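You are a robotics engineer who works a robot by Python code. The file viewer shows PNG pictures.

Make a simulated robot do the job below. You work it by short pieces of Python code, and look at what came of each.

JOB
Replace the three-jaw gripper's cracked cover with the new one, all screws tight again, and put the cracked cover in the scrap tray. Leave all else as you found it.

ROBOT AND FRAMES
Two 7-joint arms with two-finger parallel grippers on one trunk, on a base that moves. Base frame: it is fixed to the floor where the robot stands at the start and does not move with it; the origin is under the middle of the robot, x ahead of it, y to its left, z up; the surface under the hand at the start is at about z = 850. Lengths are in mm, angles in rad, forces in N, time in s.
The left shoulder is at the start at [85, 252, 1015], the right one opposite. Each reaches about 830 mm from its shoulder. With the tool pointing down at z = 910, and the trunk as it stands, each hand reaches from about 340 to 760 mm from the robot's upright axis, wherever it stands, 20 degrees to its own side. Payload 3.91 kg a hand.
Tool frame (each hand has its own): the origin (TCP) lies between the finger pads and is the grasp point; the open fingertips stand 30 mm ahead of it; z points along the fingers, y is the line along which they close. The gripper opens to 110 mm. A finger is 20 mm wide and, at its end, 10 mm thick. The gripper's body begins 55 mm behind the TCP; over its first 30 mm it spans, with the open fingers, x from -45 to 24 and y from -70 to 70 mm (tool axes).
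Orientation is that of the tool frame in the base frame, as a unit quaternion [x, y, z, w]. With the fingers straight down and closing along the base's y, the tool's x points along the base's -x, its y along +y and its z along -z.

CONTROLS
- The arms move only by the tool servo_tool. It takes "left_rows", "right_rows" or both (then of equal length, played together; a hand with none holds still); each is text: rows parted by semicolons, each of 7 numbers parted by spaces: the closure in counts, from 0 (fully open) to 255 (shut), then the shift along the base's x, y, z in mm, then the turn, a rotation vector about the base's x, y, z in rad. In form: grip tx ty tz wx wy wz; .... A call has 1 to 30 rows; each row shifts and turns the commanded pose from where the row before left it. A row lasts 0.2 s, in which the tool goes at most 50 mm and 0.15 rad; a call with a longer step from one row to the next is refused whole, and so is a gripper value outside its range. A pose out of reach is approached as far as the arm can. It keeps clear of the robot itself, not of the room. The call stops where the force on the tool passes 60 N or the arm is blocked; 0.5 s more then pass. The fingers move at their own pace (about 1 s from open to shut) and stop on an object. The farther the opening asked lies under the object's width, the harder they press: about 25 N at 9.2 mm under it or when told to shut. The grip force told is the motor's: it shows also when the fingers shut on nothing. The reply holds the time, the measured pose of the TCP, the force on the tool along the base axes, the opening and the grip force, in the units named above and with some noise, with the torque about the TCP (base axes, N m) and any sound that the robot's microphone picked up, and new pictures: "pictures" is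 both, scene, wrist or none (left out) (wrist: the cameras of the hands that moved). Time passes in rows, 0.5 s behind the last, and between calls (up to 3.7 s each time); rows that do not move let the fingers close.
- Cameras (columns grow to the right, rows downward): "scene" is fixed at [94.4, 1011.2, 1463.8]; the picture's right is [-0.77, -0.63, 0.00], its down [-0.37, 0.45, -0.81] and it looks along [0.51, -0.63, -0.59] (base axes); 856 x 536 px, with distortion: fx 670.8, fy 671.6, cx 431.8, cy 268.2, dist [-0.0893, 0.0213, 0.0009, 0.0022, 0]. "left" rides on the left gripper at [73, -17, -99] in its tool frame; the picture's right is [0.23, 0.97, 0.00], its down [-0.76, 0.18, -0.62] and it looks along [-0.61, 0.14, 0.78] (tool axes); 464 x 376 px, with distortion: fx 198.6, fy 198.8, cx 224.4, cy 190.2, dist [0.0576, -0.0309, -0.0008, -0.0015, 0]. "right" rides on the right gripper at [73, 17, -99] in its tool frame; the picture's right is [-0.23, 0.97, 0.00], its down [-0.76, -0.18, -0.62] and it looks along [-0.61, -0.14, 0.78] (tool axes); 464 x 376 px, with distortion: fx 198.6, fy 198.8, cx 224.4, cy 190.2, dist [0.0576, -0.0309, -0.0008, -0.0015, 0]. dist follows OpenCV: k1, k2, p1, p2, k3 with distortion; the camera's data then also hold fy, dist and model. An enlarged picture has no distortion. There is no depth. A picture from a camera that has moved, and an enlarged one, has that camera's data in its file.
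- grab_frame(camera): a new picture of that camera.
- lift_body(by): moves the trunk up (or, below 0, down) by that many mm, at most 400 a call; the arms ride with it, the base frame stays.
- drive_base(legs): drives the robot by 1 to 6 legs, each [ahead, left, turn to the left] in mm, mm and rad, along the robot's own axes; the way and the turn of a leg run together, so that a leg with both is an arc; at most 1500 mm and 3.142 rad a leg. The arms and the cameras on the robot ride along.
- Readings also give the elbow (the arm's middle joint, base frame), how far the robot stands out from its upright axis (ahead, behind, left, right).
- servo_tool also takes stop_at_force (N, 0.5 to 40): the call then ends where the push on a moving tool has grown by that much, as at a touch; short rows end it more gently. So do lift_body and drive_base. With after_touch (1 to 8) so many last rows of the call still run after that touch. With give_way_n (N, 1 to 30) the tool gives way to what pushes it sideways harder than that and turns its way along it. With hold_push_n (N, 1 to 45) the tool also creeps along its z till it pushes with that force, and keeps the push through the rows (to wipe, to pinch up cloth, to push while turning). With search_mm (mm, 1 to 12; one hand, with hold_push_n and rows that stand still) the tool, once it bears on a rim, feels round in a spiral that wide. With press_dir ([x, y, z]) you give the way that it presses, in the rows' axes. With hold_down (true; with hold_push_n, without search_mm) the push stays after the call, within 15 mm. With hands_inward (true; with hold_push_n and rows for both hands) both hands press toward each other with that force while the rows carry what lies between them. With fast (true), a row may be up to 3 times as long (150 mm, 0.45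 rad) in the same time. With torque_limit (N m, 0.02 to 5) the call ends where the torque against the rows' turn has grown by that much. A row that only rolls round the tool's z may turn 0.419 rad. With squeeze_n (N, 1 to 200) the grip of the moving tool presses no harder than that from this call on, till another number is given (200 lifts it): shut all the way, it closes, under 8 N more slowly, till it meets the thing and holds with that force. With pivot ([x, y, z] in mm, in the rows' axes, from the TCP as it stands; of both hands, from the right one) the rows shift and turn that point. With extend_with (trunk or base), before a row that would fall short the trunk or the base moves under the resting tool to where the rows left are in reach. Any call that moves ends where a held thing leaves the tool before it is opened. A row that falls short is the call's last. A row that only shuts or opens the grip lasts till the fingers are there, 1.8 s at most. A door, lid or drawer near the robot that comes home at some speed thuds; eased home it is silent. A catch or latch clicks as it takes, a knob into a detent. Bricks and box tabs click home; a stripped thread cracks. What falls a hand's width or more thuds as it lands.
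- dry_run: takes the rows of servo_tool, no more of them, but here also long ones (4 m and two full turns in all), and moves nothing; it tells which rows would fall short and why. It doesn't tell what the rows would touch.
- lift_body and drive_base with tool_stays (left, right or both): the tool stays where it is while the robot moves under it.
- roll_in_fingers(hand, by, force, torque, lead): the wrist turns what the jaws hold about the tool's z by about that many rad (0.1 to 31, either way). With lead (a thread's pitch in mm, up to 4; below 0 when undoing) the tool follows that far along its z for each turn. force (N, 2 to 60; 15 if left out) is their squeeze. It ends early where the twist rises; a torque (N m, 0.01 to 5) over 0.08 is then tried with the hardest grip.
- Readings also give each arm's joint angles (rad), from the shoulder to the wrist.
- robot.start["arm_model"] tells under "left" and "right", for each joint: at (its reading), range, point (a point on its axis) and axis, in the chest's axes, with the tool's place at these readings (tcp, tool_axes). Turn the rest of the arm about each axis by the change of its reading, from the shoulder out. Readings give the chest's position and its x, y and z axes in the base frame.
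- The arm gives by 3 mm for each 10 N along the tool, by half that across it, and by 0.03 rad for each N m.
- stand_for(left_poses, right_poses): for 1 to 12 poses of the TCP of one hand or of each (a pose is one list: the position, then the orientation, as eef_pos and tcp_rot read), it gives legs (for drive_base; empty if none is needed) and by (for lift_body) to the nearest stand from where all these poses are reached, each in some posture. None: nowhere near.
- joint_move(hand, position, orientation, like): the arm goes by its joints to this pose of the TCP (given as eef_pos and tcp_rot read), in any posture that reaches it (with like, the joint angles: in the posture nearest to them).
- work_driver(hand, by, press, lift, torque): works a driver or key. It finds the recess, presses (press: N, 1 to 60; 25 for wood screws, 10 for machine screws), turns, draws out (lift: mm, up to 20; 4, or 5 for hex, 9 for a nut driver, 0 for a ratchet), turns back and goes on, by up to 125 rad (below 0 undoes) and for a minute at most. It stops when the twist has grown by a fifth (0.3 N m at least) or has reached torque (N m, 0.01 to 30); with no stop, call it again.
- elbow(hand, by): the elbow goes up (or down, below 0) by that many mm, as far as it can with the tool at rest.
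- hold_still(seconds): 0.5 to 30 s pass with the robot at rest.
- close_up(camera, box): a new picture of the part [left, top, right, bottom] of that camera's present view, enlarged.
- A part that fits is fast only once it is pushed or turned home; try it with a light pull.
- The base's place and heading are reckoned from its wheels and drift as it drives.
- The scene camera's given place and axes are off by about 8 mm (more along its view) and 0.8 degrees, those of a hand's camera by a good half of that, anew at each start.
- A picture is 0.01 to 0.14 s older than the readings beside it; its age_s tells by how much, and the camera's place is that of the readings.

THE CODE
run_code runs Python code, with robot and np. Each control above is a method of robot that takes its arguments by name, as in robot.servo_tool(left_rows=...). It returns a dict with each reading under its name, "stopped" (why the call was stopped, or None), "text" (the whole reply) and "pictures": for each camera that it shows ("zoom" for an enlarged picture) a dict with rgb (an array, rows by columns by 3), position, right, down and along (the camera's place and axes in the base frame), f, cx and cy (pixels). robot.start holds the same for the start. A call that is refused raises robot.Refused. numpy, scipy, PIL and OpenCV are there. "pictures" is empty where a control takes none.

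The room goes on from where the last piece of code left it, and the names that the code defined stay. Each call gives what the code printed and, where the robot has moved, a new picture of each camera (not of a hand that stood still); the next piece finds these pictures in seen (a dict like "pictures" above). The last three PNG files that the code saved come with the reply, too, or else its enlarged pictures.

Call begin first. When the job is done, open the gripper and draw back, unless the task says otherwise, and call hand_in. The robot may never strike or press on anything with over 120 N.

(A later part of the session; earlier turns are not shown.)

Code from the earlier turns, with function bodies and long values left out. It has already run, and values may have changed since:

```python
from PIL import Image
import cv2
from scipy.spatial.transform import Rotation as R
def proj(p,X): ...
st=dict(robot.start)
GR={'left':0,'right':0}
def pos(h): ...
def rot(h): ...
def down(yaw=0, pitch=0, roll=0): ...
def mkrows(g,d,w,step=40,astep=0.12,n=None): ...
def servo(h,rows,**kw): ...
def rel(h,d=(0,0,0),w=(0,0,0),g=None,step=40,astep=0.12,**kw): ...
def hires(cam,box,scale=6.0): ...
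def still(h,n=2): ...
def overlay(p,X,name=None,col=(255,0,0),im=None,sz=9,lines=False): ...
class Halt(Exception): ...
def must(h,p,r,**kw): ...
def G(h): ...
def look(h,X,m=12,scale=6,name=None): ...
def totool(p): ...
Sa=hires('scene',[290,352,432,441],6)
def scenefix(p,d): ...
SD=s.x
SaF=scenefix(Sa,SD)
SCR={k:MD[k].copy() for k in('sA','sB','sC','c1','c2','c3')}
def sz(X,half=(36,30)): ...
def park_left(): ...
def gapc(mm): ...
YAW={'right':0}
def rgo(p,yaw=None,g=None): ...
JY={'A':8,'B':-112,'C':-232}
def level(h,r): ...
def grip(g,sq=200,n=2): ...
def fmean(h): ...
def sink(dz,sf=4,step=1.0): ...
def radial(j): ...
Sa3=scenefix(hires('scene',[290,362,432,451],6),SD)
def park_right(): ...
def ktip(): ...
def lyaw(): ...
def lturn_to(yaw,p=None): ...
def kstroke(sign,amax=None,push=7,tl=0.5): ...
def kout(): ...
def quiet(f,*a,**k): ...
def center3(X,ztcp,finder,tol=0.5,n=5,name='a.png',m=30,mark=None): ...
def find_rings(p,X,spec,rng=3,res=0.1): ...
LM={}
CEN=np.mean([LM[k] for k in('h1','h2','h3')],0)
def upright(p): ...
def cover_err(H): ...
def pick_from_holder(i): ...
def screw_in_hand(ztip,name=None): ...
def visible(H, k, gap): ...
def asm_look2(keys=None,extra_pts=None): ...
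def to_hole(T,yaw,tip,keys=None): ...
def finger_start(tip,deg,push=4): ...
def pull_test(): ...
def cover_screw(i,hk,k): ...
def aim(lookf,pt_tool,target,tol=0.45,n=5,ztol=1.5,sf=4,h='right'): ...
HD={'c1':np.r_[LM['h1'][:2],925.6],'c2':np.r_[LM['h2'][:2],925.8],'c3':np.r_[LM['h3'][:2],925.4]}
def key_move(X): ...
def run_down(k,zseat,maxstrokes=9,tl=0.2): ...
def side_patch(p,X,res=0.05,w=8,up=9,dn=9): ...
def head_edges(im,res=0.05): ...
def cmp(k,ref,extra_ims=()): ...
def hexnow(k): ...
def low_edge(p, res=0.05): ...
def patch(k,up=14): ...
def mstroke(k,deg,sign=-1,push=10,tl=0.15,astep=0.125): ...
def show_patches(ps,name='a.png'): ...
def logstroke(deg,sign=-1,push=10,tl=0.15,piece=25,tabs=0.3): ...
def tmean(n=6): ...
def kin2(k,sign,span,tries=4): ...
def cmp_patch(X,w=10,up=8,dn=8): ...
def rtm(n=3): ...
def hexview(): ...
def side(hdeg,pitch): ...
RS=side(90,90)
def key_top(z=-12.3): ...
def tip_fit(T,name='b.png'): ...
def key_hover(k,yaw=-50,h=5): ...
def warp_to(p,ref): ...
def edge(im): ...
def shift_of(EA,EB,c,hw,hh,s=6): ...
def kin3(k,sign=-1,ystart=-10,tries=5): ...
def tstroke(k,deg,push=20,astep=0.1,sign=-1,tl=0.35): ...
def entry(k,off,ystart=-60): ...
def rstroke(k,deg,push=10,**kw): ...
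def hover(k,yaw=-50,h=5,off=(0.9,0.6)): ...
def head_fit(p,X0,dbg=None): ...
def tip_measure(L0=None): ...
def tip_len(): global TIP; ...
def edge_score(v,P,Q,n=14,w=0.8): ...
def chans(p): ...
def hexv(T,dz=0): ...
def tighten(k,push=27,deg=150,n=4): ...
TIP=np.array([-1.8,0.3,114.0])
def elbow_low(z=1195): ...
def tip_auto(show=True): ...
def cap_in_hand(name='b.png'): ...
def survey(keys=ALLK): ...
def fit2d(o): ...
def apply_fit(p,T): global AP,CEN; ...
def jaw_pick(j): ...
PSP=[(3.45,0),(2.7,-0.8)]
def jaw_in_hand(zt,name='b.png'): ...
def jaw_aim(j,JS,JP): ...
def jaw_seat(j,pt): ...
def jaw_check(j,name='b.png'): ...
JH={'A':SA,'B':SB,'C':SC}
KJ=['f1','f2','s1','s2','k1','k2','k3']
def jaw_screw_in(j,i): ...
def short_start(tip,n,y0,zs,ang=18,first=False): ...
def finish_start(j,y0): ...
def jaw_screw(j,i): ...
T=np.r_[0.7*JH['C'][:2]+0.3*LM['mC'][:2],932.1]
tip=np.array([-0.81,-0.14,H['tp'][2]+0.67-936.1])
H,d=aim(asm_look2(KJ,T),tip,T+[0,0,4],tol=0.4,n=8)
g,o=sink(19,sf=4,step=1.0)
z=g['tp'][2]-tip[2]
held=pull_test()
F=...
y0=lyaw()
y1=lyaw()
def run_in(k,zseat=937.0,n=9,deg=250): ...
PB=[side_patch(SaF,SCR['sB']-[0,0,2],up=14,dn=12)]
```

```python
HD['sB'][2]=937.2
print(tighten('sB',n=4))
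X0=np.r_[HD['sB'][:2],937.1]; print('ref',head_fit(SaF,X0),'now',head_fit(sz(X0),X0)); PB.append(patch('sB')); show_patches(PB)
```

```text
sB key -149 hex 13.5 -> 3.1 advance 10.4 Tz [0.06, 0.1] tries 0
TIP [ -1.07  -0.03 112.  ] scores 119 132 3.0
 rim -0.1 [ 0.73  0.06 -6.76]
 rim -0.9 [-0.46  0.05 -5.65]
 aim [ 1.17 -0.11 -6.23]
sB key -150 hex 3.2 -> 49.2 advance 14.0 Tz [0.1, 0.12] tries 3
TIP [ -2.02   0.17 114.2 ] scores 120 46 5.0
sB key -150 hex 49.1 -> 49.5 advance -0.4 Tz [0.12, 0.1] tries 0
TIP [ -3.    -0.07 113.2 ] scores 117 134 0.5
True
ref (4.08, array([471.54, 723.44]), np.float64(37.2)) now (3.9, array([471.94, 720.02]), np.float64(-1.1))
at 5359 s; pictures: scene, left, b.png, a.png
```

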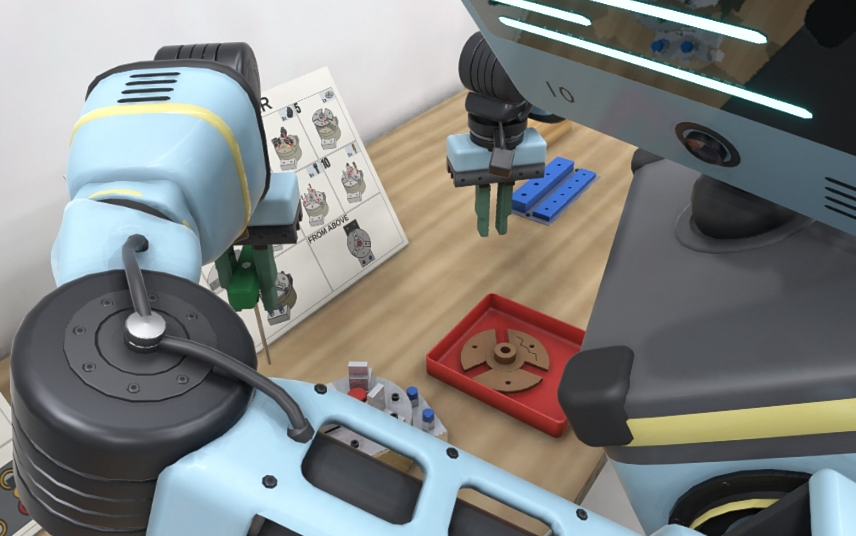

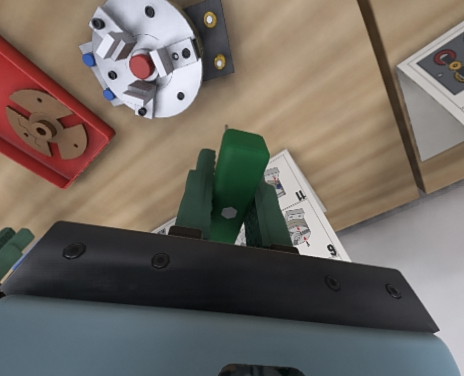

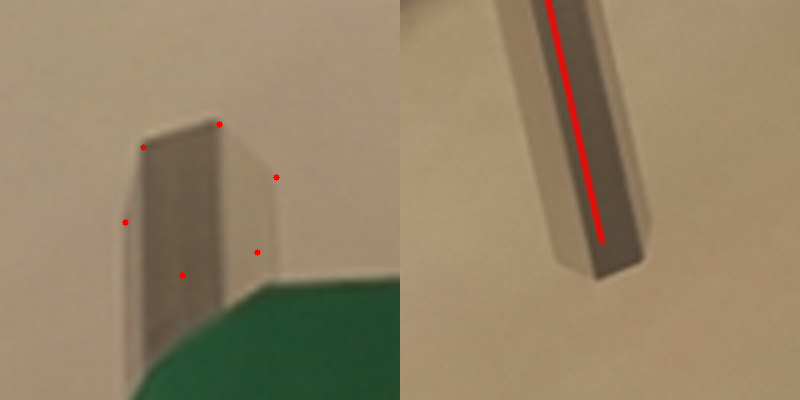

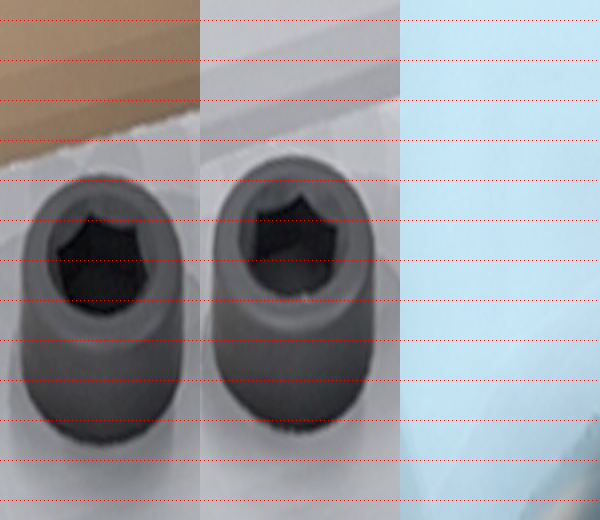

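```python
lturn_to(lyaw(),np.r_[ktip()[:2],985]); elbow_low()
key_move(HD['sA']); run_in('sA',n=8,deg=250); HD['sA'][2]=937.2
lturn_to(lyaw(),np.r_[ktip()[:2],985]); tip_auto()
```

```text
sA 0 tries 4 depth 4.0 turned -250 slip 3 z est 940.0 Tz -0.01 
sA 1 tries 0 depth 3.5 turned -250 slip 1 z est 939.5 Tz 0.0 
sA 2 tries 0 depth 3.4 turned -250 slip 2 z est 938.9 Tz -0.01 
sA 3 tries 1 depth 3.3 turned -244 slip 1 z est 938.4 Tz -0.03 
sA 4 tries 0 depth 4.0 turned -241 slip 3 z est 937.9 Tz 0.01 
sA 5 tries 2 depth 4.0 turned -250 slip 1 z est 937.3 Tz 0.01 
sA 6 tries 0 depth 4.2 turned -250 slip 10 z est 937.0 Tz 0.08 
TIP [ -1.96  -0.11 109.6 ] scores 119 46 3.5
at 5626 s; pictures: scene, b.png
```

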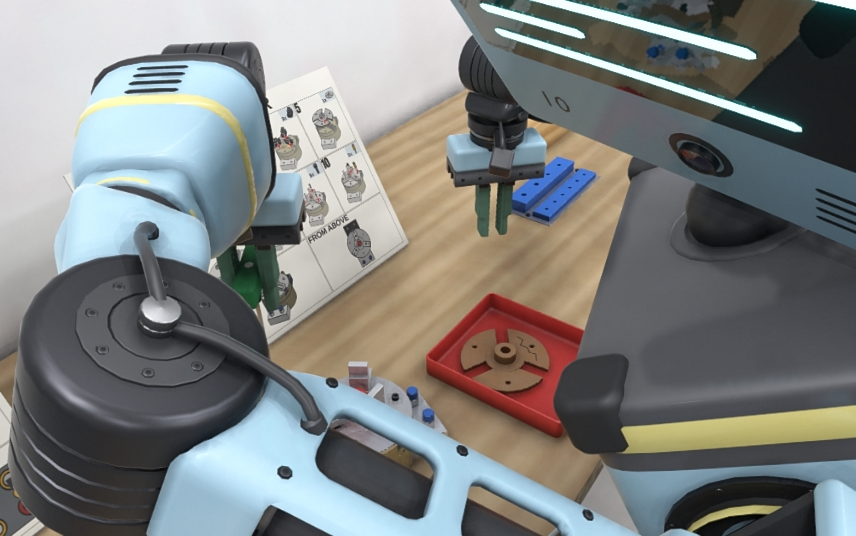

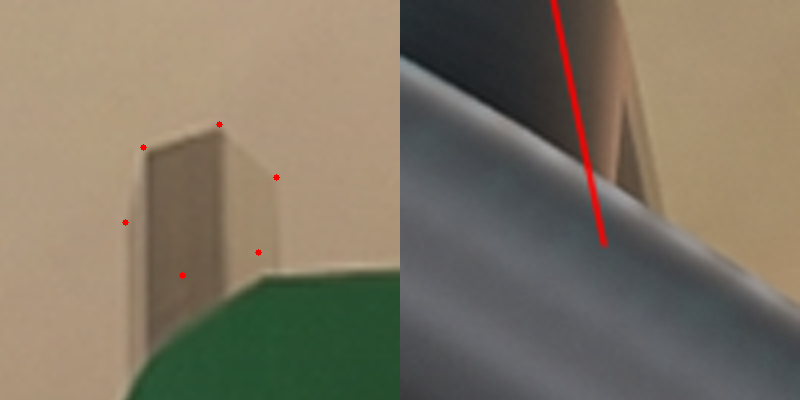

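```python
def tip_auto(show=True):
    global TIP
    lturn_to(lyaw(),np.r_[ktip()[:2],988]); lturn_to(-50,np.r_[ktip()[:2],988]); lturn_to(-50,[545,720,988]); lturn_to(-50,[545,720,965]); elbow_low(1190); still('left')
    kl=look('left',[pos('left')+rot('left').apply([0,0,118])],10,6); Ht=totool(kl); v=chans(kl)
    def s1(T):
        a=proj(Ht,hexv(T)); b=proj(Ht,hexv(T,7)); return sum(min(30,edge_score(v,*e)) for e in ((a[0],a[5]),(a[0],a[1]),(a[0],b[0]),(a[5],b[5]),(a[1],b[1])))
    best=max((s1(TIP+[dx,dy,0]),dx,dy) for dx in np.arange(-3,3.1,0.15) for dy in np.arange(-1.5,1.6,0.15)); T1=TIP+[best[1],best[2],0]
    g=G('left'); z=sz(ktip()); vz=chans(z); cam=Ht['position']
    def s2(L,e):
        T=cam+(T1-cam)*(L-cam[2])/(T1[2]-cam[2]); a=proj(z,g['tp']+g['tq'].apply(hexv(T)))+[e,0]; b=proj(z,g['tp']+g['tq'].apply(hexv(T,8)))+[e,0]; i=int(np.argmax(a[:,1])); j,k=(i+1)%6,(i-1)%6
        return sum(min(30,edge_score(vz,*e_)) for e_ in ((a[i],a[j]),(a[i],a[k]),(a[i],b[i]),(a[j],b[j]),(a[k],b[k])))
    b2=max((s2(L,e),L,e) for L in np.arange(TIP[2]-5,TIP[2]+4,0.2) for e in np.arange(-5,8.1,0.5)); L=(b2[1]+TIP[2])/2-0.2 if b2[0]>95 else TIP[2]-0.5
    if best[0]<90: raise Halt('tip not seen')
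    TIP=cam+(T1-cam)*(L-cam[2])/(T1[2]-cam[2]); print('TIP',TIP,'scores %.0f %.0f'%(best[0],b2[0]),'L seen %.1f'%b2[1])
    if show: tip_fit(TIP)
TIP=np.array([-3.2,0.2,113.0]); tip_auto()
print(tighten('sA',n=4))
```

```text
TIP [ -3.35   0.35 113.  ] scores 119 134 L seen 113.4
 aim [ 0.94 -0.49 -5.6 ]
sA key -150 hex 5.8 -> 15.4 advance -9.6 Tz [0.09, 0.06] tries 1
TIP [ -3.46   0.04 112.9 ] scores 116 133 L seen 113.2
True
at 5676 s; pictures: scene, b.png
```

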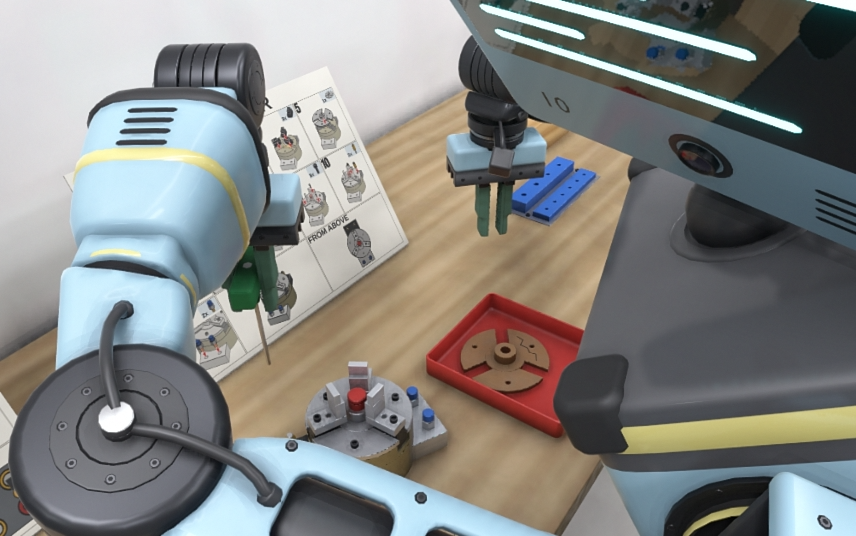

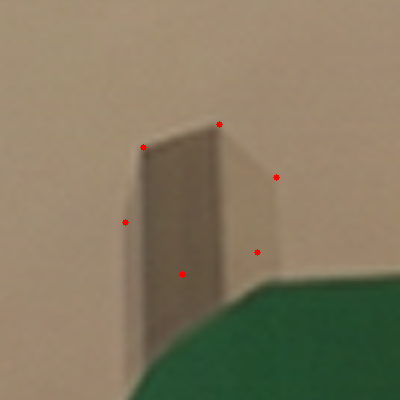

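```python
def tighten(k,push=27,deg=150,n=4):
    for i in range(n):
        key_move(HD[k]); ha,dp,t=quiet(kin3,k,sign=-1,ystart=-62+deg/2,tries=7); y0=lyaw(); Ts=[]
        servo('left',['255 0 0 0 0 0 0']*2,hold_push_n=push); left=deg
        while left>1:
            b=min(left,50); left-=b
            o=servo('left',mkrows(255,[0,0,0],[0,0,-np.radians(b)],astep=0.12),hold_push_n=push,pivot=rot('left').apply(TIP).tolist(),torque_limit=0.3); Ts.append(st['left_ft_torque'][2])
            if o['stopped']: break
        y1=lyaw(); rel('left',[0,0,12+0.3*push],step=2); h1=hexnow(k); adv=(ha-h1[0]+4)%60-4
        print(k,'key %.0f'%(y1-y0),'hex %.1f -> %.1f advance %.1f'%(ha,h1[0],adv),'Tz',Ts,'tries',t); quiet(tip_auto)
        if o['stopped'] or (abs(adv)<4 and np.mean(Ts)>0.06): return True
    return False
print(tighten('sA',n=4),TIP)
key_move(HD['sC']); run_in('sC',n=8,deg=250); HD['sC'][2]=937.2; tip_auto()
```

```text
sA key -150 hex 14.2 -> 0.4 advance 13.8 Tz [0.16, 0.16, 0.12] tries 0
sA key -150 hex 0.5 -> 53.0 advance 7.5 Tz [0.09, 0.09, 0.13] tries 0
sA key -150 hex 51.9 -> 50.2 advance 1.7 Tz [0.11, 0.09, 0.08] tries 0
True [ -5.25  -0.18 112.1 ]
sC 0 tries 0 depth 3.8 turned -250 slip 1 z est 940.0 Tz 0.01 
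sC 1 tries 0 depth 3.3 turned -250 slip 1 z est 939.5 Tz 0.0 
sC 2 tries 0 depth 4.3 turned -250 slip 0 z est 938.9 Tz 0.03 
sC 3 tries 1 depth 2.6 turned -242 slip 1 z est 938.4 Tz 0.0 
sC 4 tries 0 depth 3.1 turned -241 slip 1 z est 937.9 Tz 0.05 
sC 5 tries 1 depth 3.5 turned -235 slip 2 z est 937.3 Tz 0.03 
sC 6 tries 0 depth 3.8 turned -240 slip -10 z est 937.0 Tz 0.0 
TIP [ -4.9   0.1 110.4] scores 114 130 L seen 109.1
at 5993 s; pictures: scene, b.png
```

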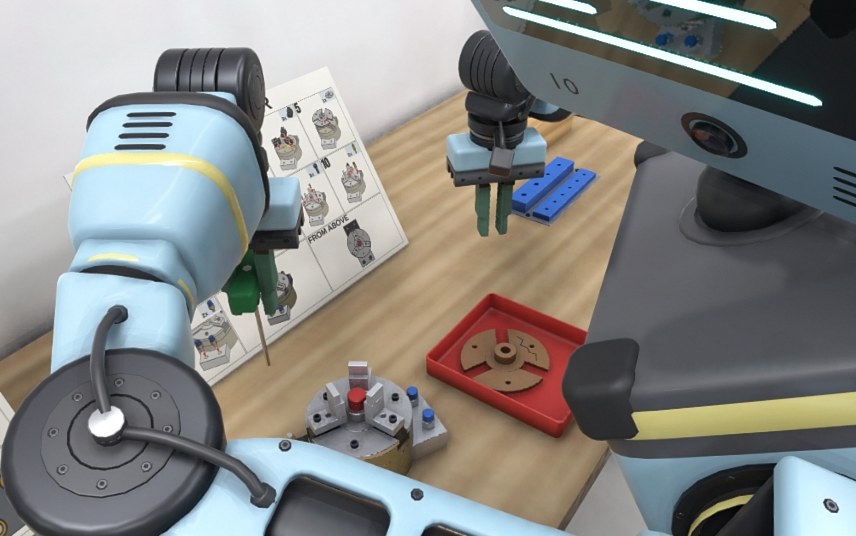

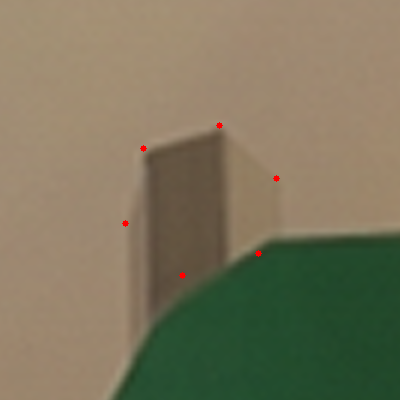

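```python
KL=131.0
def regrip(L=120.0):
    global TIP
    top,af=key_top(TIP[2]-KL); a=(TIP-top)/np.linalg.norm(TIP-top); print('top',top,af,'tilt',np.degrees(a[:2]))
    lturn_to(lyaw(),np.r_[ktip()[:2],1005]); r0=down(-30); w=np.cross(r0.apply(a),[0,0,-1]); r=R.from_rotvec(w)*r0; P=np.array([500,745,1006.])
    must('left',P-r.apply(TIP),r); still('left')
    rgo([500,520,1040],-90,g=gapc(30)); must('right',[500,600,1055],side(90,45)); must('right',[500,660,1050],RS); still('right')
    t=ktip(); g=G('right'); o=rel('right',np.array([t[0],t[1]-8.5,1051])-g['tp'],step=6,stop_at_force=4); still('right')
    if o['stopped']: raise Halt('touch')
    H=look('right',[pos('right')+[0,10,0]],35,3.5); im=H['rgb'].copy(); overlay(totool(H),[[40,0,8.5],[-40,0,8.5]],im=im,lines=True); Image.fromarray(im).save('a.png'); print(ktip(),G('right')['tp'])
regrip()
```

```text
top [  1.48  -0.68 -20.6 ] 7.477208291883994 tilt [-2.79  0.34]
[ 499.66  744.49 1005.5 ] [ 500.77  734.78 1049.97]
at 6006 s; pictures: scene, right, left, a.png
```

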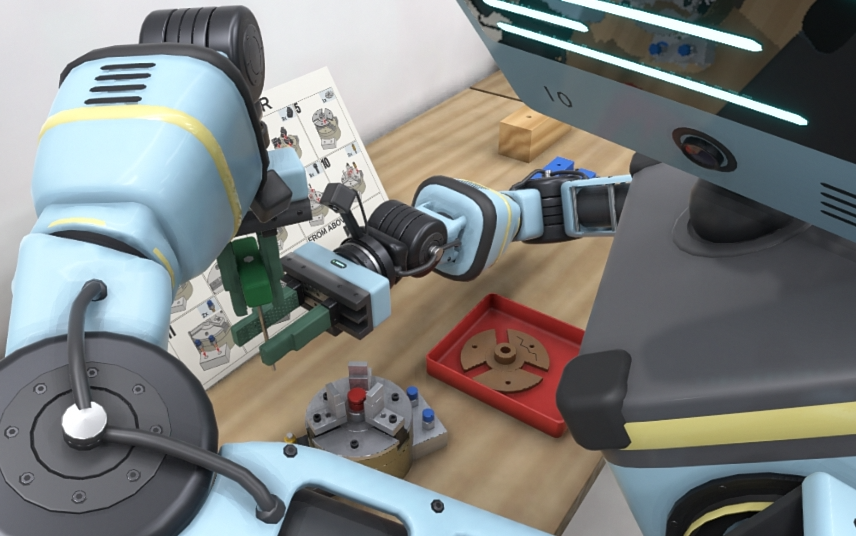

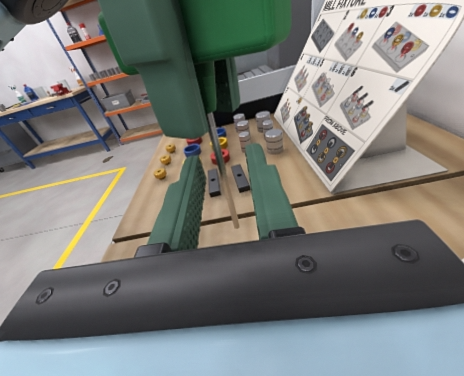

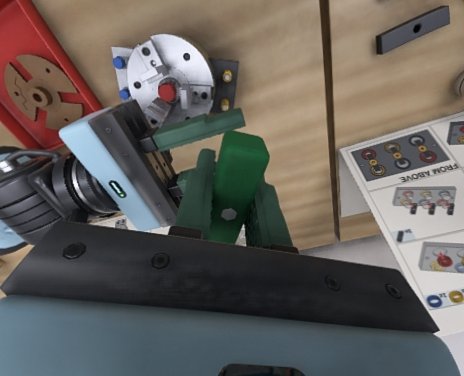

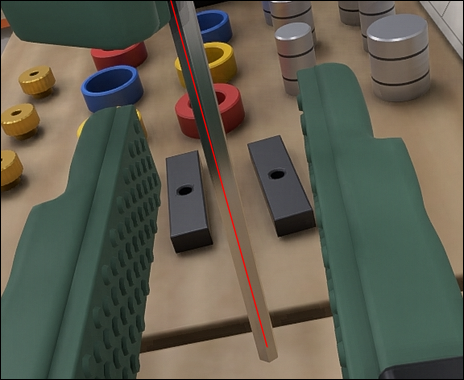

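```python
grip(255,200,n=3); print('right gap',st['right_finger_gap'],st['right_finger_force'])
if not(1.0<st['right_finger_gap']<5 and st['right_finger_force']>15): raise Halt('no hold')
t=ktip(); GR['left']=gapc(40); still('left',3)
g=G('left'); r=down(-30); rel('left',np.array([t[0],t[1],t[2]+117.5])-g['tp'],(r*g['tq'].inv()).as_rotvec(),step=3); still('left')
for i in range(4):
    top,af=key_top(-12.3); zt_=-99+86.7*7.69/af; top,_=key_top(zt_); print(top,af)
    if np.hypot(*top[:2])<0.7: break
    rel('left',rot('left').apply([top[0]*0.8,top[1]*0.8,0])); still('left')
GR['left']=255; servo('left',['255 0 0 0 0 0 0']*3,squeeze_n=200); print(st['left_finger_gap'],st['left_finger_force'],fmean('left'),st['left_ft_torque'])
if not 19<st['left_finger_gap']<24: raise Halt('left')
GR['right']=gapc(30); still('right',3); rel('right',[0,-100,0],step=15); TIP=np.array([0,0.3,KL+zt_])
must('right',[500,600,1055],side(90,45)); must('right',[500,520,1040],down(-90)); YAW['right']=-90; rgo([490,390,1012],-40,g=gapc(16))
tip_auto(); tip_auto(); print(key_top(TIP[2]-KL))
```

```text
right gap 3.4 25.2
[ -0.54   1.63 -10.36] 7.521346263362129
[  0.43   0.36 -11.1 ] 7.5847258854944215
21.3 24.9 [0.6 0.  0.3] [0.02, -0.02, 0.01]
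TIP [  0.33  -0.31 119.8 ] scores 110 133 L seen 120.1
TIP [  0.54  -0.36 119.2 ] scores 118 129 L seen 119.0
(array([  1.92,  -0.31, -11.8 ]), np.float64(7.551694282023222))
at 6031 s; pictures: scene, right, left, b.png
```

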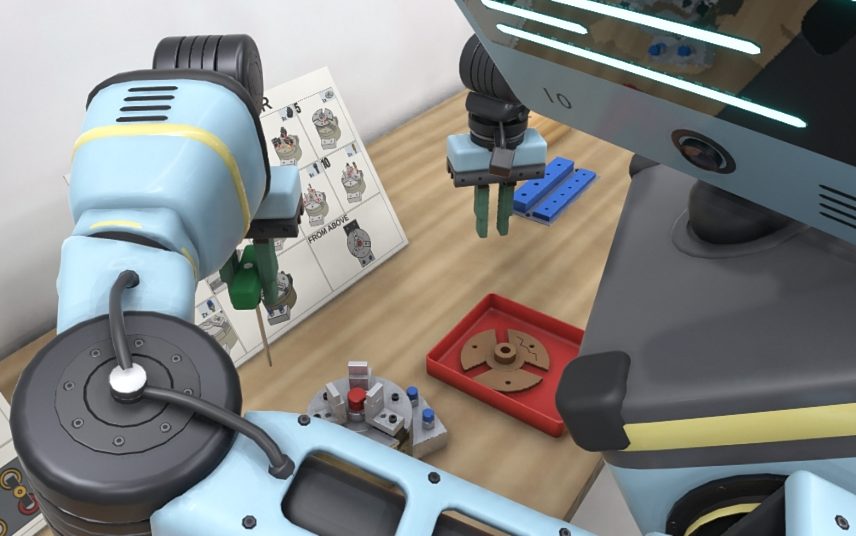

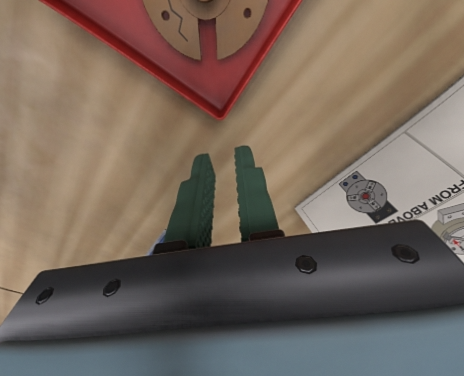

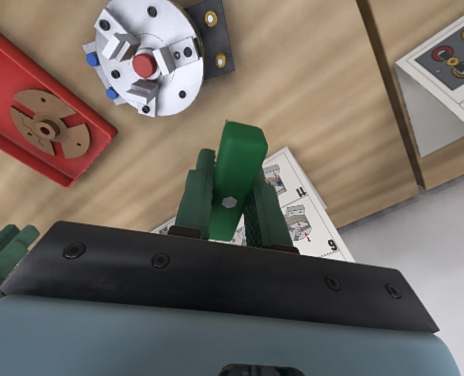

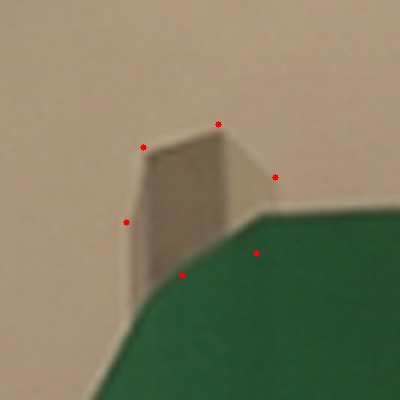

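```python
print(tighten('sC',n=5),TIP)
lturn_to(-50,np.r_[ktip()[:2],988]); park_left(); elbow_low()
NOW=scenefix(hires('scene',[275,345,452,505],6),SD); Image.fromarray(NOW['rgb']).save('a.png')
for k,ref in (('sA',SaF),('sB',SaF),('c1',Sa3),('c2',Sa3)):
    X0=np.r_[HD[k][:2],937.1 if k[0]=='s' else 921.9]; print(k,'ref',head_fit(ref,np.r_[SCR[k][:2],X0[2]]),'now',head_fit(NOW,X0))
```

```text
sC key -150 hex 18.8 -> 2.8 advance 16.0 Tz [0.04, 0.11, 0.09] tries 0
sC key -150 hex 3.9 -> 57.0 advance 6.9 Tz [0.09, 0.11, 0.12] tries 0
sC key -150 hex 55.7 -> 52.2 advance 3.5 Tz [0.09, 0.11, 0.09] tries 0
True [  1.3    0.01 118.3 ]
sA ref (4.1, array([409.99, 675.3 ]), np.float64(42.3)) now (4.04, array([411.4, 675.6]), np.float64(43.8))
sB ref (4.08, array([471.54, 723.44]), np.float64(37.2)) now (4.3, array([473.06, 723.1 ]), np.float64(43.4))
c1 ref (4.14, array([438.75, 641.46]), np.float64(22.1)) now (4.16, array([438.92, 641.3 ]), np.float64(34.8))
c2 ref (4.08, array([428.1 , 715.34]), np.float64(19.1)) now (4.16, array([429.29, 715.33]), np.float64(34.8))
at 6127 s; pictures: scene, left, b.png, a.png
```

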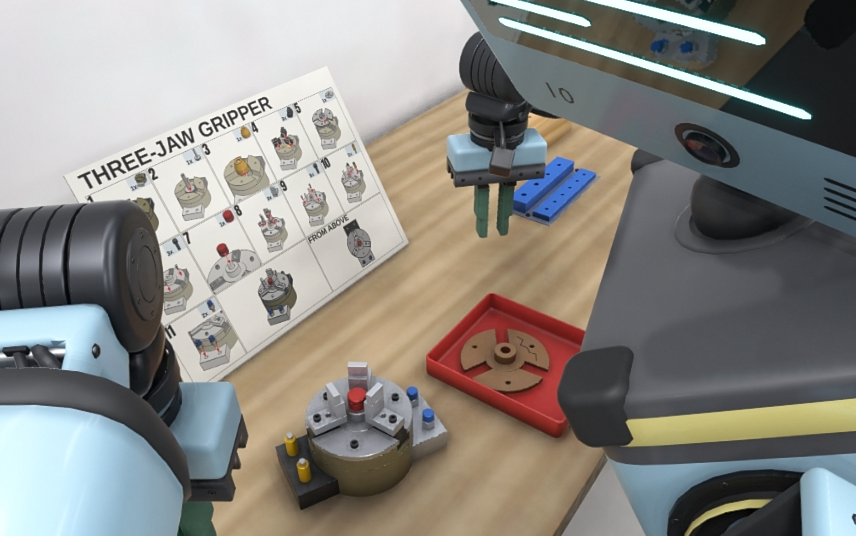

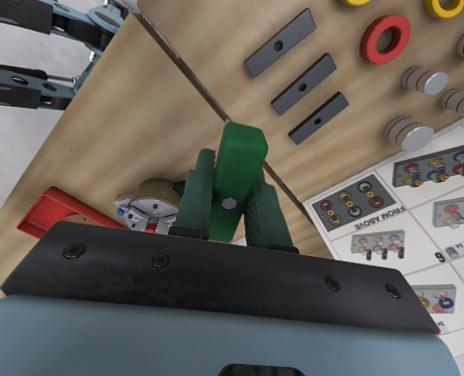

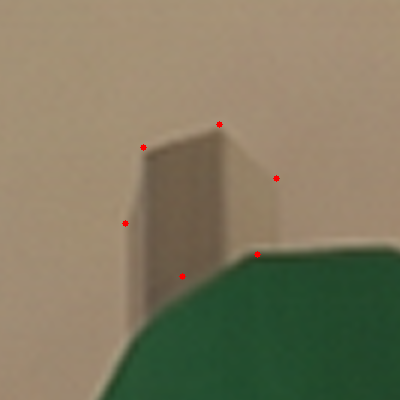

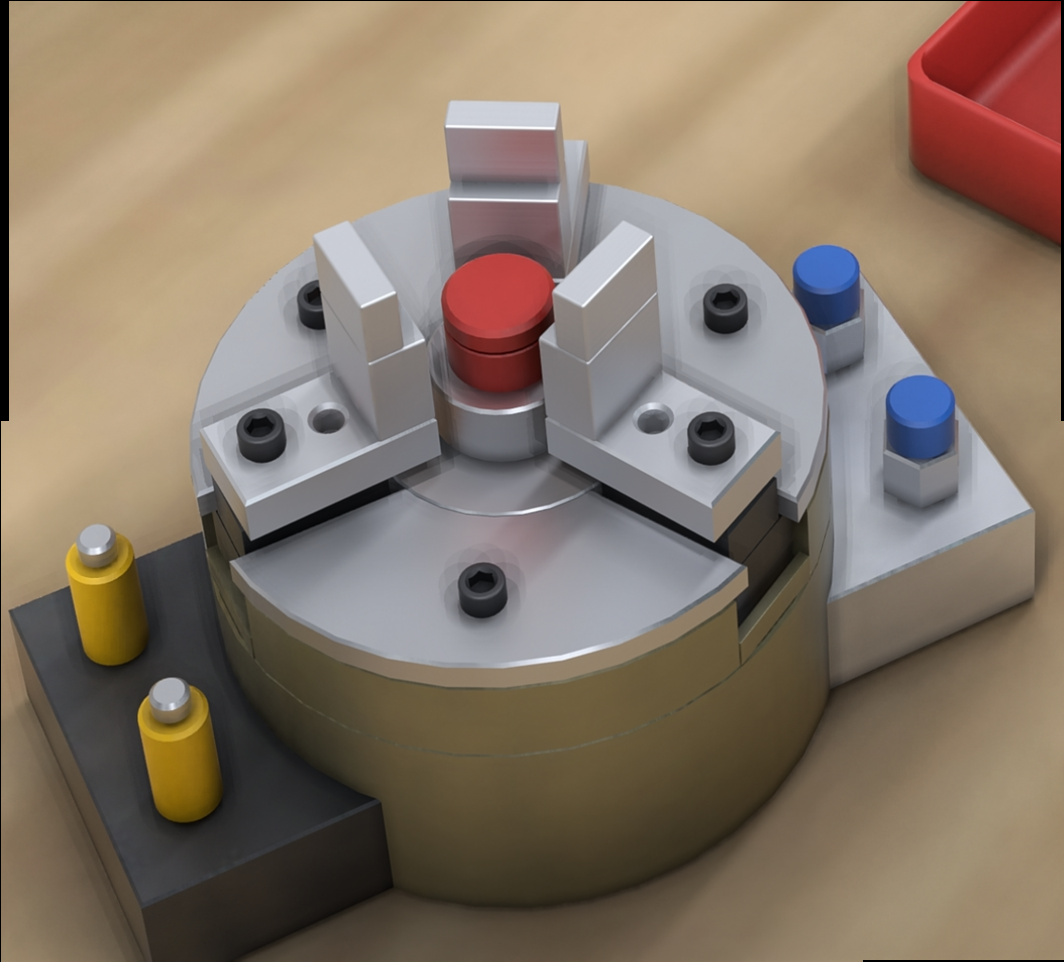

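```python
ps=[]
for k in ('sB','sA'):
    X0=np.r_[HD[k][:2],937.1]; h0,c0,_=head_fit(SaF,np.r_[SCR[k][:2],937.1]); Z=sz(X0); h1,c1,_=head_fit(Z,X0); print(k,h0,h1)
    ps+=[side_patch(SaF,np.r_[c0,935],up=9,dn=11,res=0.04,w=6),side_patch(Z,np.r_[c1,935],up=9,dn=11,res=0.04,w=6)]
im=np.hstack(ps); im=(255*(im/255.)**0.6).astype(np.uint8)
for y in range(25,im.shape[0],25): im[y,::6]=(255,0,0)
Image.fromarray(im).save('a.png')
```

```text
sB 4.08 4.3
sA 4.1 4.04
at 6127 s; pictures: a.png
```

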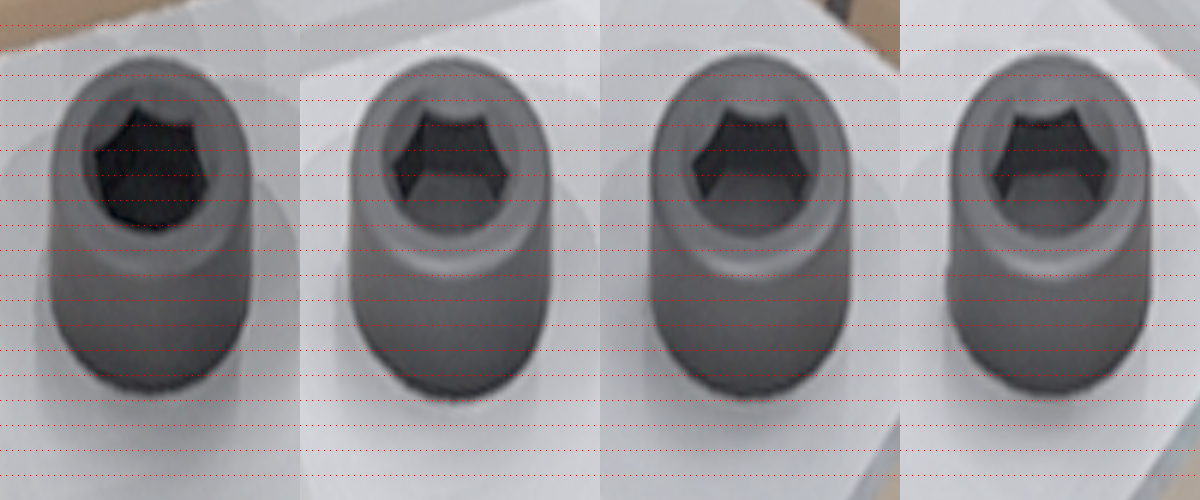

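```python
for k,j in (('sB','B'),('sA','A')):
    for n,p,X0 in (('ref',SaF,np.r_[SCR[k][:2],937.1]),('ref2',scenefix(Sa,SD),np.r_[SCR[k][:2],937.1]),('now',sz(np.r_[HD[k][:2],937.1]),np.r_[HD[k][:2],937.1]))[::2]:
        h,c,_=head_fit(p,X0); rad=radial(j); Yt,s0=find_rings(p,np.r_[c,937.1],[(3.8,0),(2.65,0)],1.5,res=0.05)
        Y,s=find_rings(p,np.r_[c-12*rad[:2],932.1],PSP,2,res=0.05); t=np.cross([0,0,1],rad)[:2]; v=(X0-p['position'])[:2]; v/=np.linalg.norm(v)
        d=c-Y[:2]; d2=Yt[:2]-Y[:2]; print(k,n,'rad %.2f tan %.2f | rings rad %.2f tan %.2f | view dir rad %.2f tan %.2f'%(d@rad[:2],d@t,d2@rad[:2],d2@t,v@rad[:2],v@t),'%.2f %.2f'%(s0,s))
Z=sz(np.r_[HD['sB'][:2],932]); A=warp_to(SaF,Z); c=proj(Z,np.r_[HD['sB'][:2],932])[0].astype(int)
Image.fromarray(np.hstack([x[c[1]-90:c[1]+110,c[0]-90:c[0]+130] for x in (A,Z['rgb'])])).resize((1320,600),Image.BICUBIC).save('a.png')
```

```text
sB ref rad 12.16 tan 0.66 | rings rad 12.08 tan 0.20 | view dir rad -0.24 tan -0.97 0.63 0.62
sB now rad 12.14 tan 0.44 | rings rad 12.07 tan 0.08 | view dir rad -0.24 tan -0.97 0.65 0.62
sA ref rad 12.36 tan -0.35 | rings rad 12.20 tan -0.03 | view dir rad -0.59 tan 0.80 0.65 0.54
sA now rad 12.72 tan -0.65 | rings rad 12.56 tan -0.33 | view dir rad -0.60 tan 0.80 0.67 0.55
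at 6127 s; pictures: a.png
```

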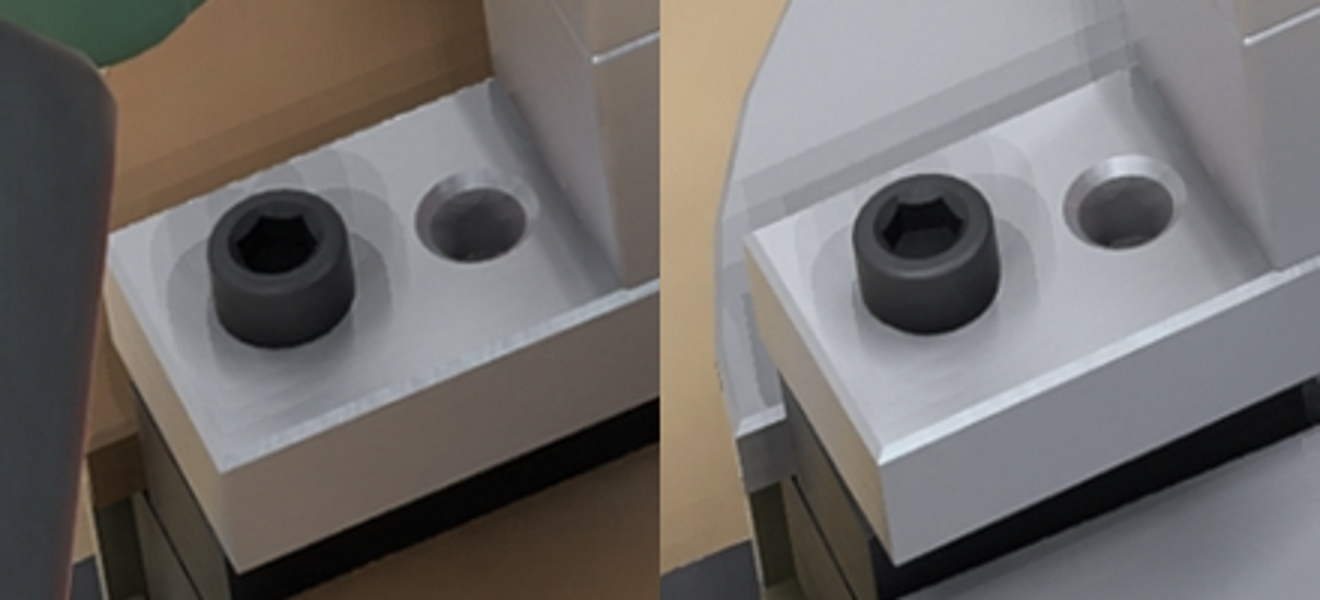

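```python
NOW=scenefix(hires('scene',[290,352,432,441],6),SD); A=warp_to(SaF,NOW); EA,EB=edge(A),edge(NOW['rgb'])
pts={'B head':(172,400),'B pin':(236,385),'B corner near':(153,470),'B corner low':(157,503),'B top far':(245,195),'B top near':(297,268),'B inner':(345,400),'A head':(627,402),'A pin':(570,384),'A corner':(636,468),'A corner far':(697,398),'A top far':(550,192),'A top near':(485,268),'C topL':(360,72),'C topR':(470,72),'C end':(490,105),'c1':(633,268),'blue':(733,235),'blue2':(825,365),'coverA':(705,465)}
for k,c in pts.items(): print(k,[float(x) for x in shift_of(EA,EB,c,16 if 'head' not in k and 'pin' not in k else 26,16 if 'head' not in k else 28,s=10)])
im=np.zeros(A.shape,np.uint8); im[...,0]=np.clip(EA*300,0,255); im[...,1]=np.clip(EB*300,0,255); im[...,2]=im[...,1]
Image.fromarray(im[40:536,80:760]).resize((1360,992),Image.BICUBIC).save('a.png')
```

```text
B head [-4.75, -5.25, 0.87]
B pin [-4.25, -4.75, 0.96]
B corner near [-2.0, -2.5, 0.93]
B corner low [-1.5, -3.25, 0.61]
B top far [-6.5, -4.75, 0.91]
B top near [-5.75, -5.75, 0.7]
B inner [-4.0, -7.25, 0.96]
A head [-7.75, -3.0, 0.96]
A pin [-8.25, -5.0, 0.96]
A corner [-10.0, -6.75, 0.39]
A corner far [-9.75, -0.25, 0.8]
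A top far [-5.25, -5.25, 0.79]
A top near [-8.75, -8.0, 0.98]
C topL [-3.5, -1.25, 0.97]
C topR [-4.0, 0.25, 0.96]
C end [-3.5, 0.25, 0.81]
c1 [0.0, -1.25, 0.84]
blue [1.5, -0.5, 0.98]
blue2 [-0.5, 0.25, 0.98]
coverA [-4.25, -1.0, 0.75]
at 6127 s; pictures: a.png
```

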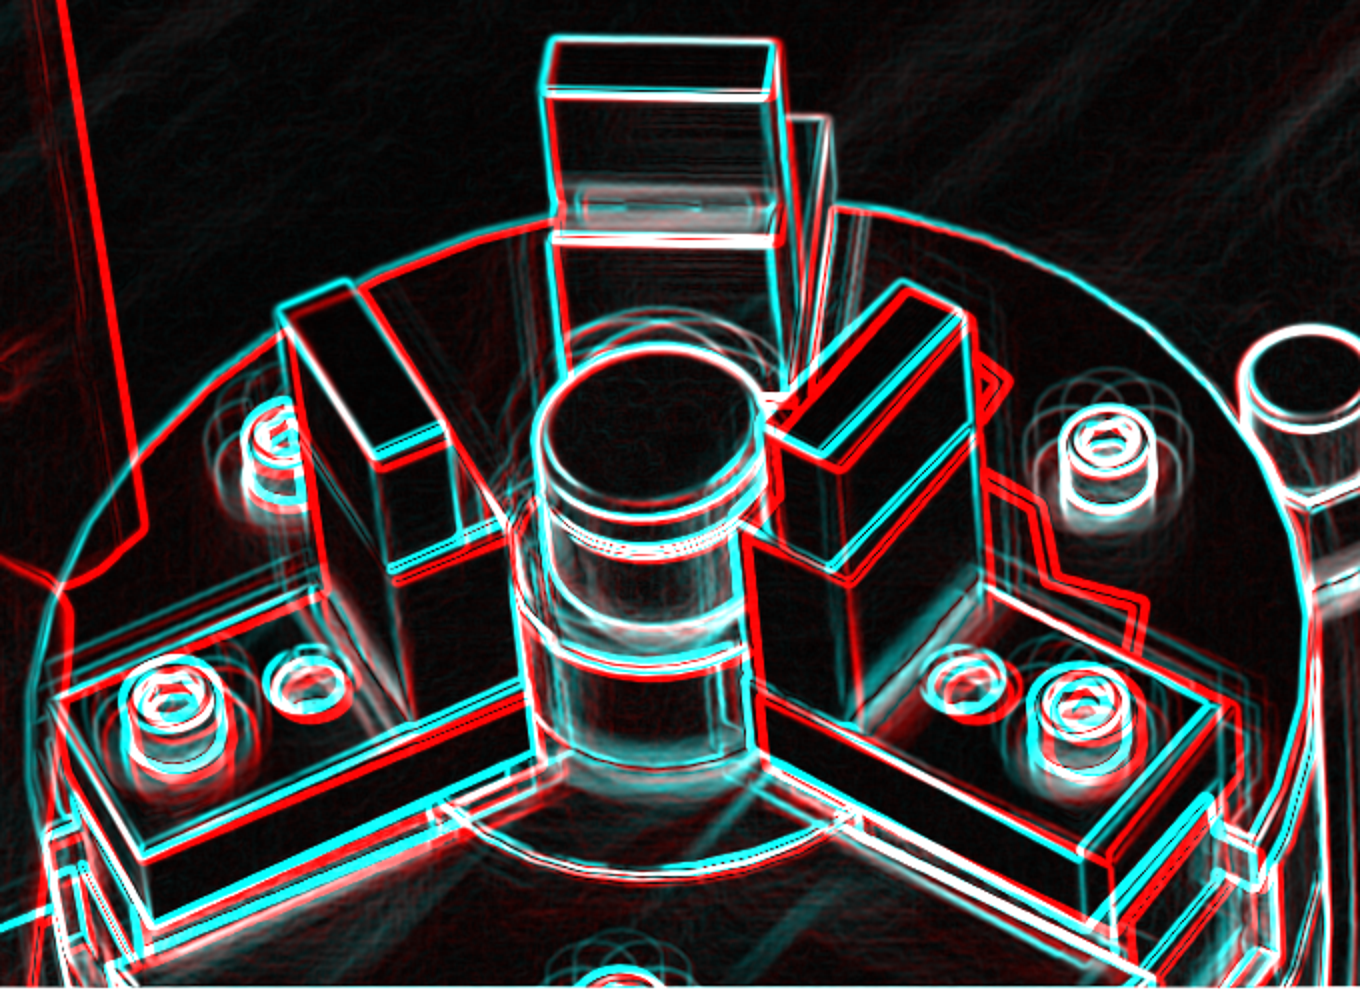

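```python
rgo([520,520,1025],-70,g=gapc(30))
SV=[]
for yaw in (-112,-20):
    rgo([455,681,1015],yaw); still('right'); Hs,o=survey(KJ); SV.append(fit2d(o))
apply_fit(np.mean([s[0] for s in SV],0),SV[0][1])
def jaw_survey(j):
    rad=radial(j); t=np.cross([0,0,1],rad); rgo(np.r_[LM['p'+j][:2],1005],JY[j]-1.5); still('right')
    H=asm_look2(KJ,LM['m'+j]+[0,0,15])(); S,s1=find_rings(H,np.r_[LM['m'+j][:2],937.1],[(3.8,0),(2.65,0)],2.5); P,s2=find_rings(H,np.r_[LM['p'+j][:2],932.1],PSP,2.5)
    print('\n',j,'head r %.2f t %.2f | pin hole r %.2f t %.2f | nominal m %.2f %.2f p %.2f %.2f'%((S-CEN)@rad,(S-CEN)@t,(P-CEN)@rad,(P-CEN)@t,(LM['m'+j]-CEN)@rad,(LM['m'+j]-CEN)@t,(LM['p'+j]-CEN)@rad,(LM['p'+j]-CEN)@t),'%.2f %.2f'%(s1,s2))
    return look('right',[LM['m'+j]+[0,0,10]],25,6)['rgb'][:376,:464]
ims=[jaw_survey(j) for j in 'ABC']; Image.fromarray(np.hstack([cv2.resize(i,(464,376)) for i in ims])).save('a.png')
```

```text
fit [-0.35  0.05 -0.37] {'s1': [0.02, -0.13], 's2': [-0.07, -0.06], 'k2': [0.17, 0.03], 'k3': [-0.11, 0.18]}
fit [-0.01 -1.04 -0.44] {'f1': [-0.0, 0.08], 'f2': [0.02, -0.06], 's1': [-0.02, -0.1], 's2': [-0.03, -0.07], 'k1': [0.09, 0.09], 'k2': [-0.05, 0.06]}
  reg [-0.06 -0.45 -0.17] ['f1', 'f2', 's1', 'k3'] res 0.6
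 A head r 44.10 t 0.24 | pin hole r 31.54 t 0.39 | nominal m 45.39 0.08 p 33.35 0.01 0.74 0.69
  reg [-0.56  0.24 -0.11] ['s1', 's2', 'k1'] res 0.5
 B head r 45.48 t 0.03 | pin hole r 33.30 t -0.01 | nominal m 45.05 0.28 p 33.03 0.25 0.78 0.74
  reg [-0.49 -0.13 -0.38] ['f1', 'f2', 'k1', 'k2'] res 0.4
 C head r 44.34 t 0.64 | pin hole r 32.18 t 0.91 | nominal m 44.66 -0.10 p 32.68 -0.16 0.88 0.72
at 6146 s; pictures: scene, right, a.png
```

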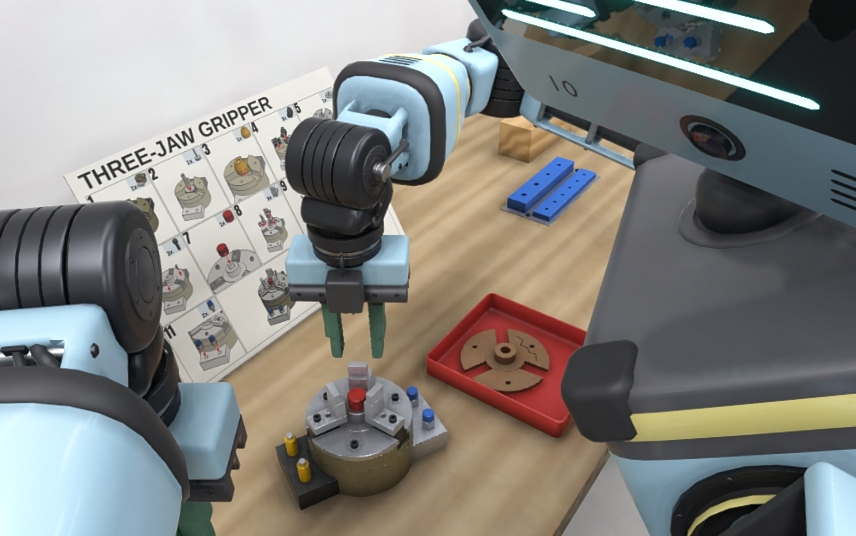

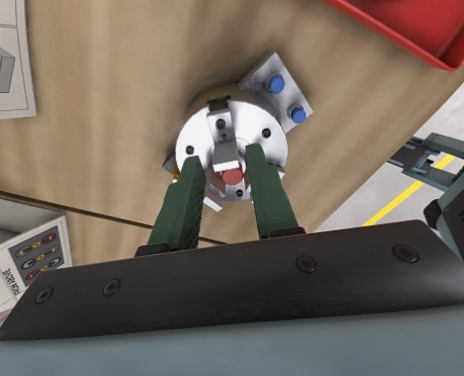

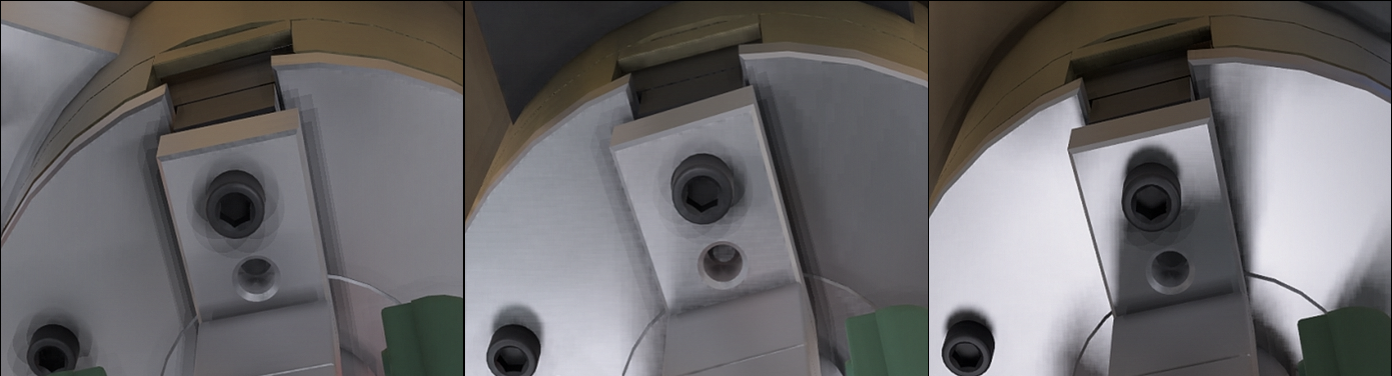

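```python
def jaw_nudge(j,r_pin,dr):
    rad=radial(j); v=LM['m'+j]-CEN; a=np.degrees(np.arctan2(v[1],v[0]))-180; yaw=a+360*round((JY[j]-a)/360)
    X=np.r_[(CEN+rad*(r_pin-3))[:2],932.1]
    rgo(np.r_[pos('right')[:2],1015]); rgo(np.r_[X[:2],1015],yaw,g=gapc(30)); w,g=level('right',down(yaw)); rel('right',np.r_[X[:2],1000]-g['tp'],w,step=12); still('right')
    def fnd(H,X):
        Y,sc=find_rings(H,X+3*rad,PSP,2.5); return Y-3*rad,sc
    H,Y,d=center3(X,956,fnd,tol=0.5,n=5,name=None,m=25)
    grip(255,8,n=3); print(' gap',st['right_finger_gap'],fmean('right')); p0=G('right')['tp']
    o=rel('right',rad*dr,step=0.4,stop_at_force=5); print(' moved %.1f'%((G('right')['tp']-p0)@rad),fmean('right'))
    GR['right']=gapc(30); servo('right',['%d 0 0 0 0 0 0'%GR['right']]*3,squeeze_n=200); rel('right',[0,0,20],step=4); rel('right',[0,0,28],step=10)
rgo([455,681,1020],-110)
jaw_nudge('A',31.6,1.6); im=jaw_survey('A'); Image.fromarray(im).save('a.png')
```

```text
off [  0.45   0.72 -45.96] score 0.62
 off [-1.19 -0.15  0.4 ] score 0.59
 off [0.63 0.05 0.78] score 0.59
 off [ 0.33 -0.25  0.68] score 0.61
 gap 19.8 [0.  0.3 0. ]
 moved 1.5 [0.8 0.1 0.4]
  reg [ 0.26 -0.42  0.53] ['f1', 'f2', 's1', 'k3'] res 0.9
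 A head r 45.13 t 0.41 | pin hole r 32.60 t 0.06 | nominal m 45.39 0.08 p 33.35 0.01 0.76 0.70
at 6174 s; pictures: scene, right, a.png
```

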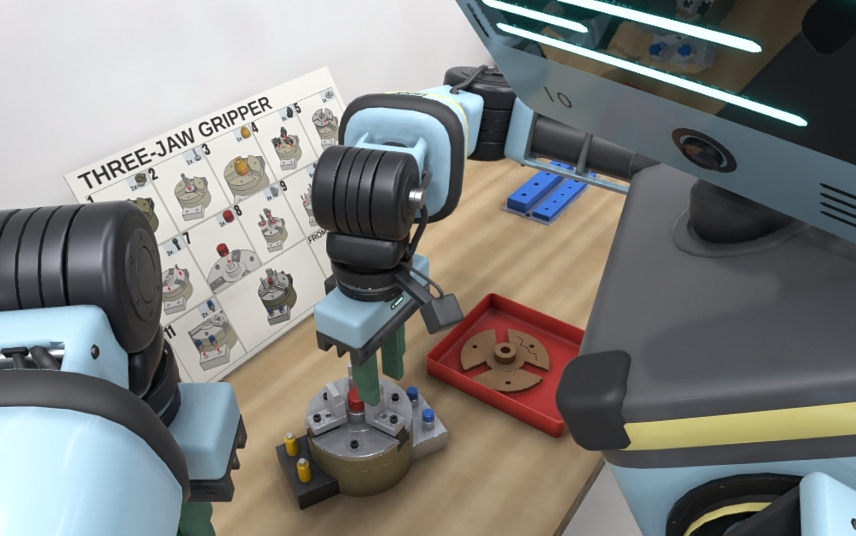

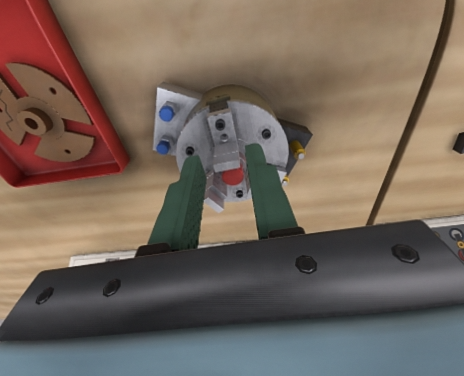

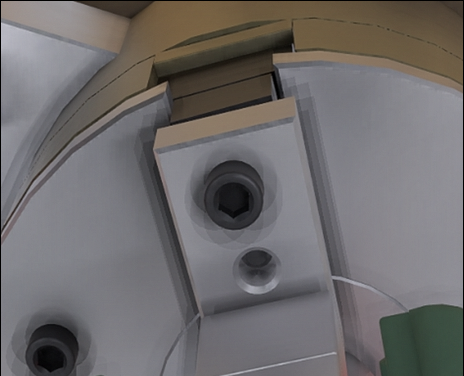

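```python
rgo(np.r_[pos('right')[:2],1025]); rgo([520,520,1025],-30); park_right()
for i in (1,2,3): HD['c%d'%i]=np.r_[LM['k%d'%i][:2],922.1]
key_move([500,740,0]); tip_auto()
for k in ('c3','c1','c2'): print(tighten(k,push=26,deg=100,n=3),TIP)
```

```text
TIP [  1.37  -0.01 118.1 ] scores 118 132 L seen 118.3
c3 key -100 hex 24.7 -> 24.3 advance 0.4 Tz [0.12, 0.03] tries 0
True [  1.28   0.35 118.8 ]
c1 key -100 hex 48.5 -> 45.3 advance 3.2 Tz [0.1, 0.11] tries 0
True [  1.26   0.47 118.4 ]
c2 key -100 hex 23.4 -> 23.0 advance 0.4 Tz [0.09, 0.05] tries 0
True [  0.51   0.02 118.4 ]
at 6275 s; pictures: scene, right, left, b.png
```

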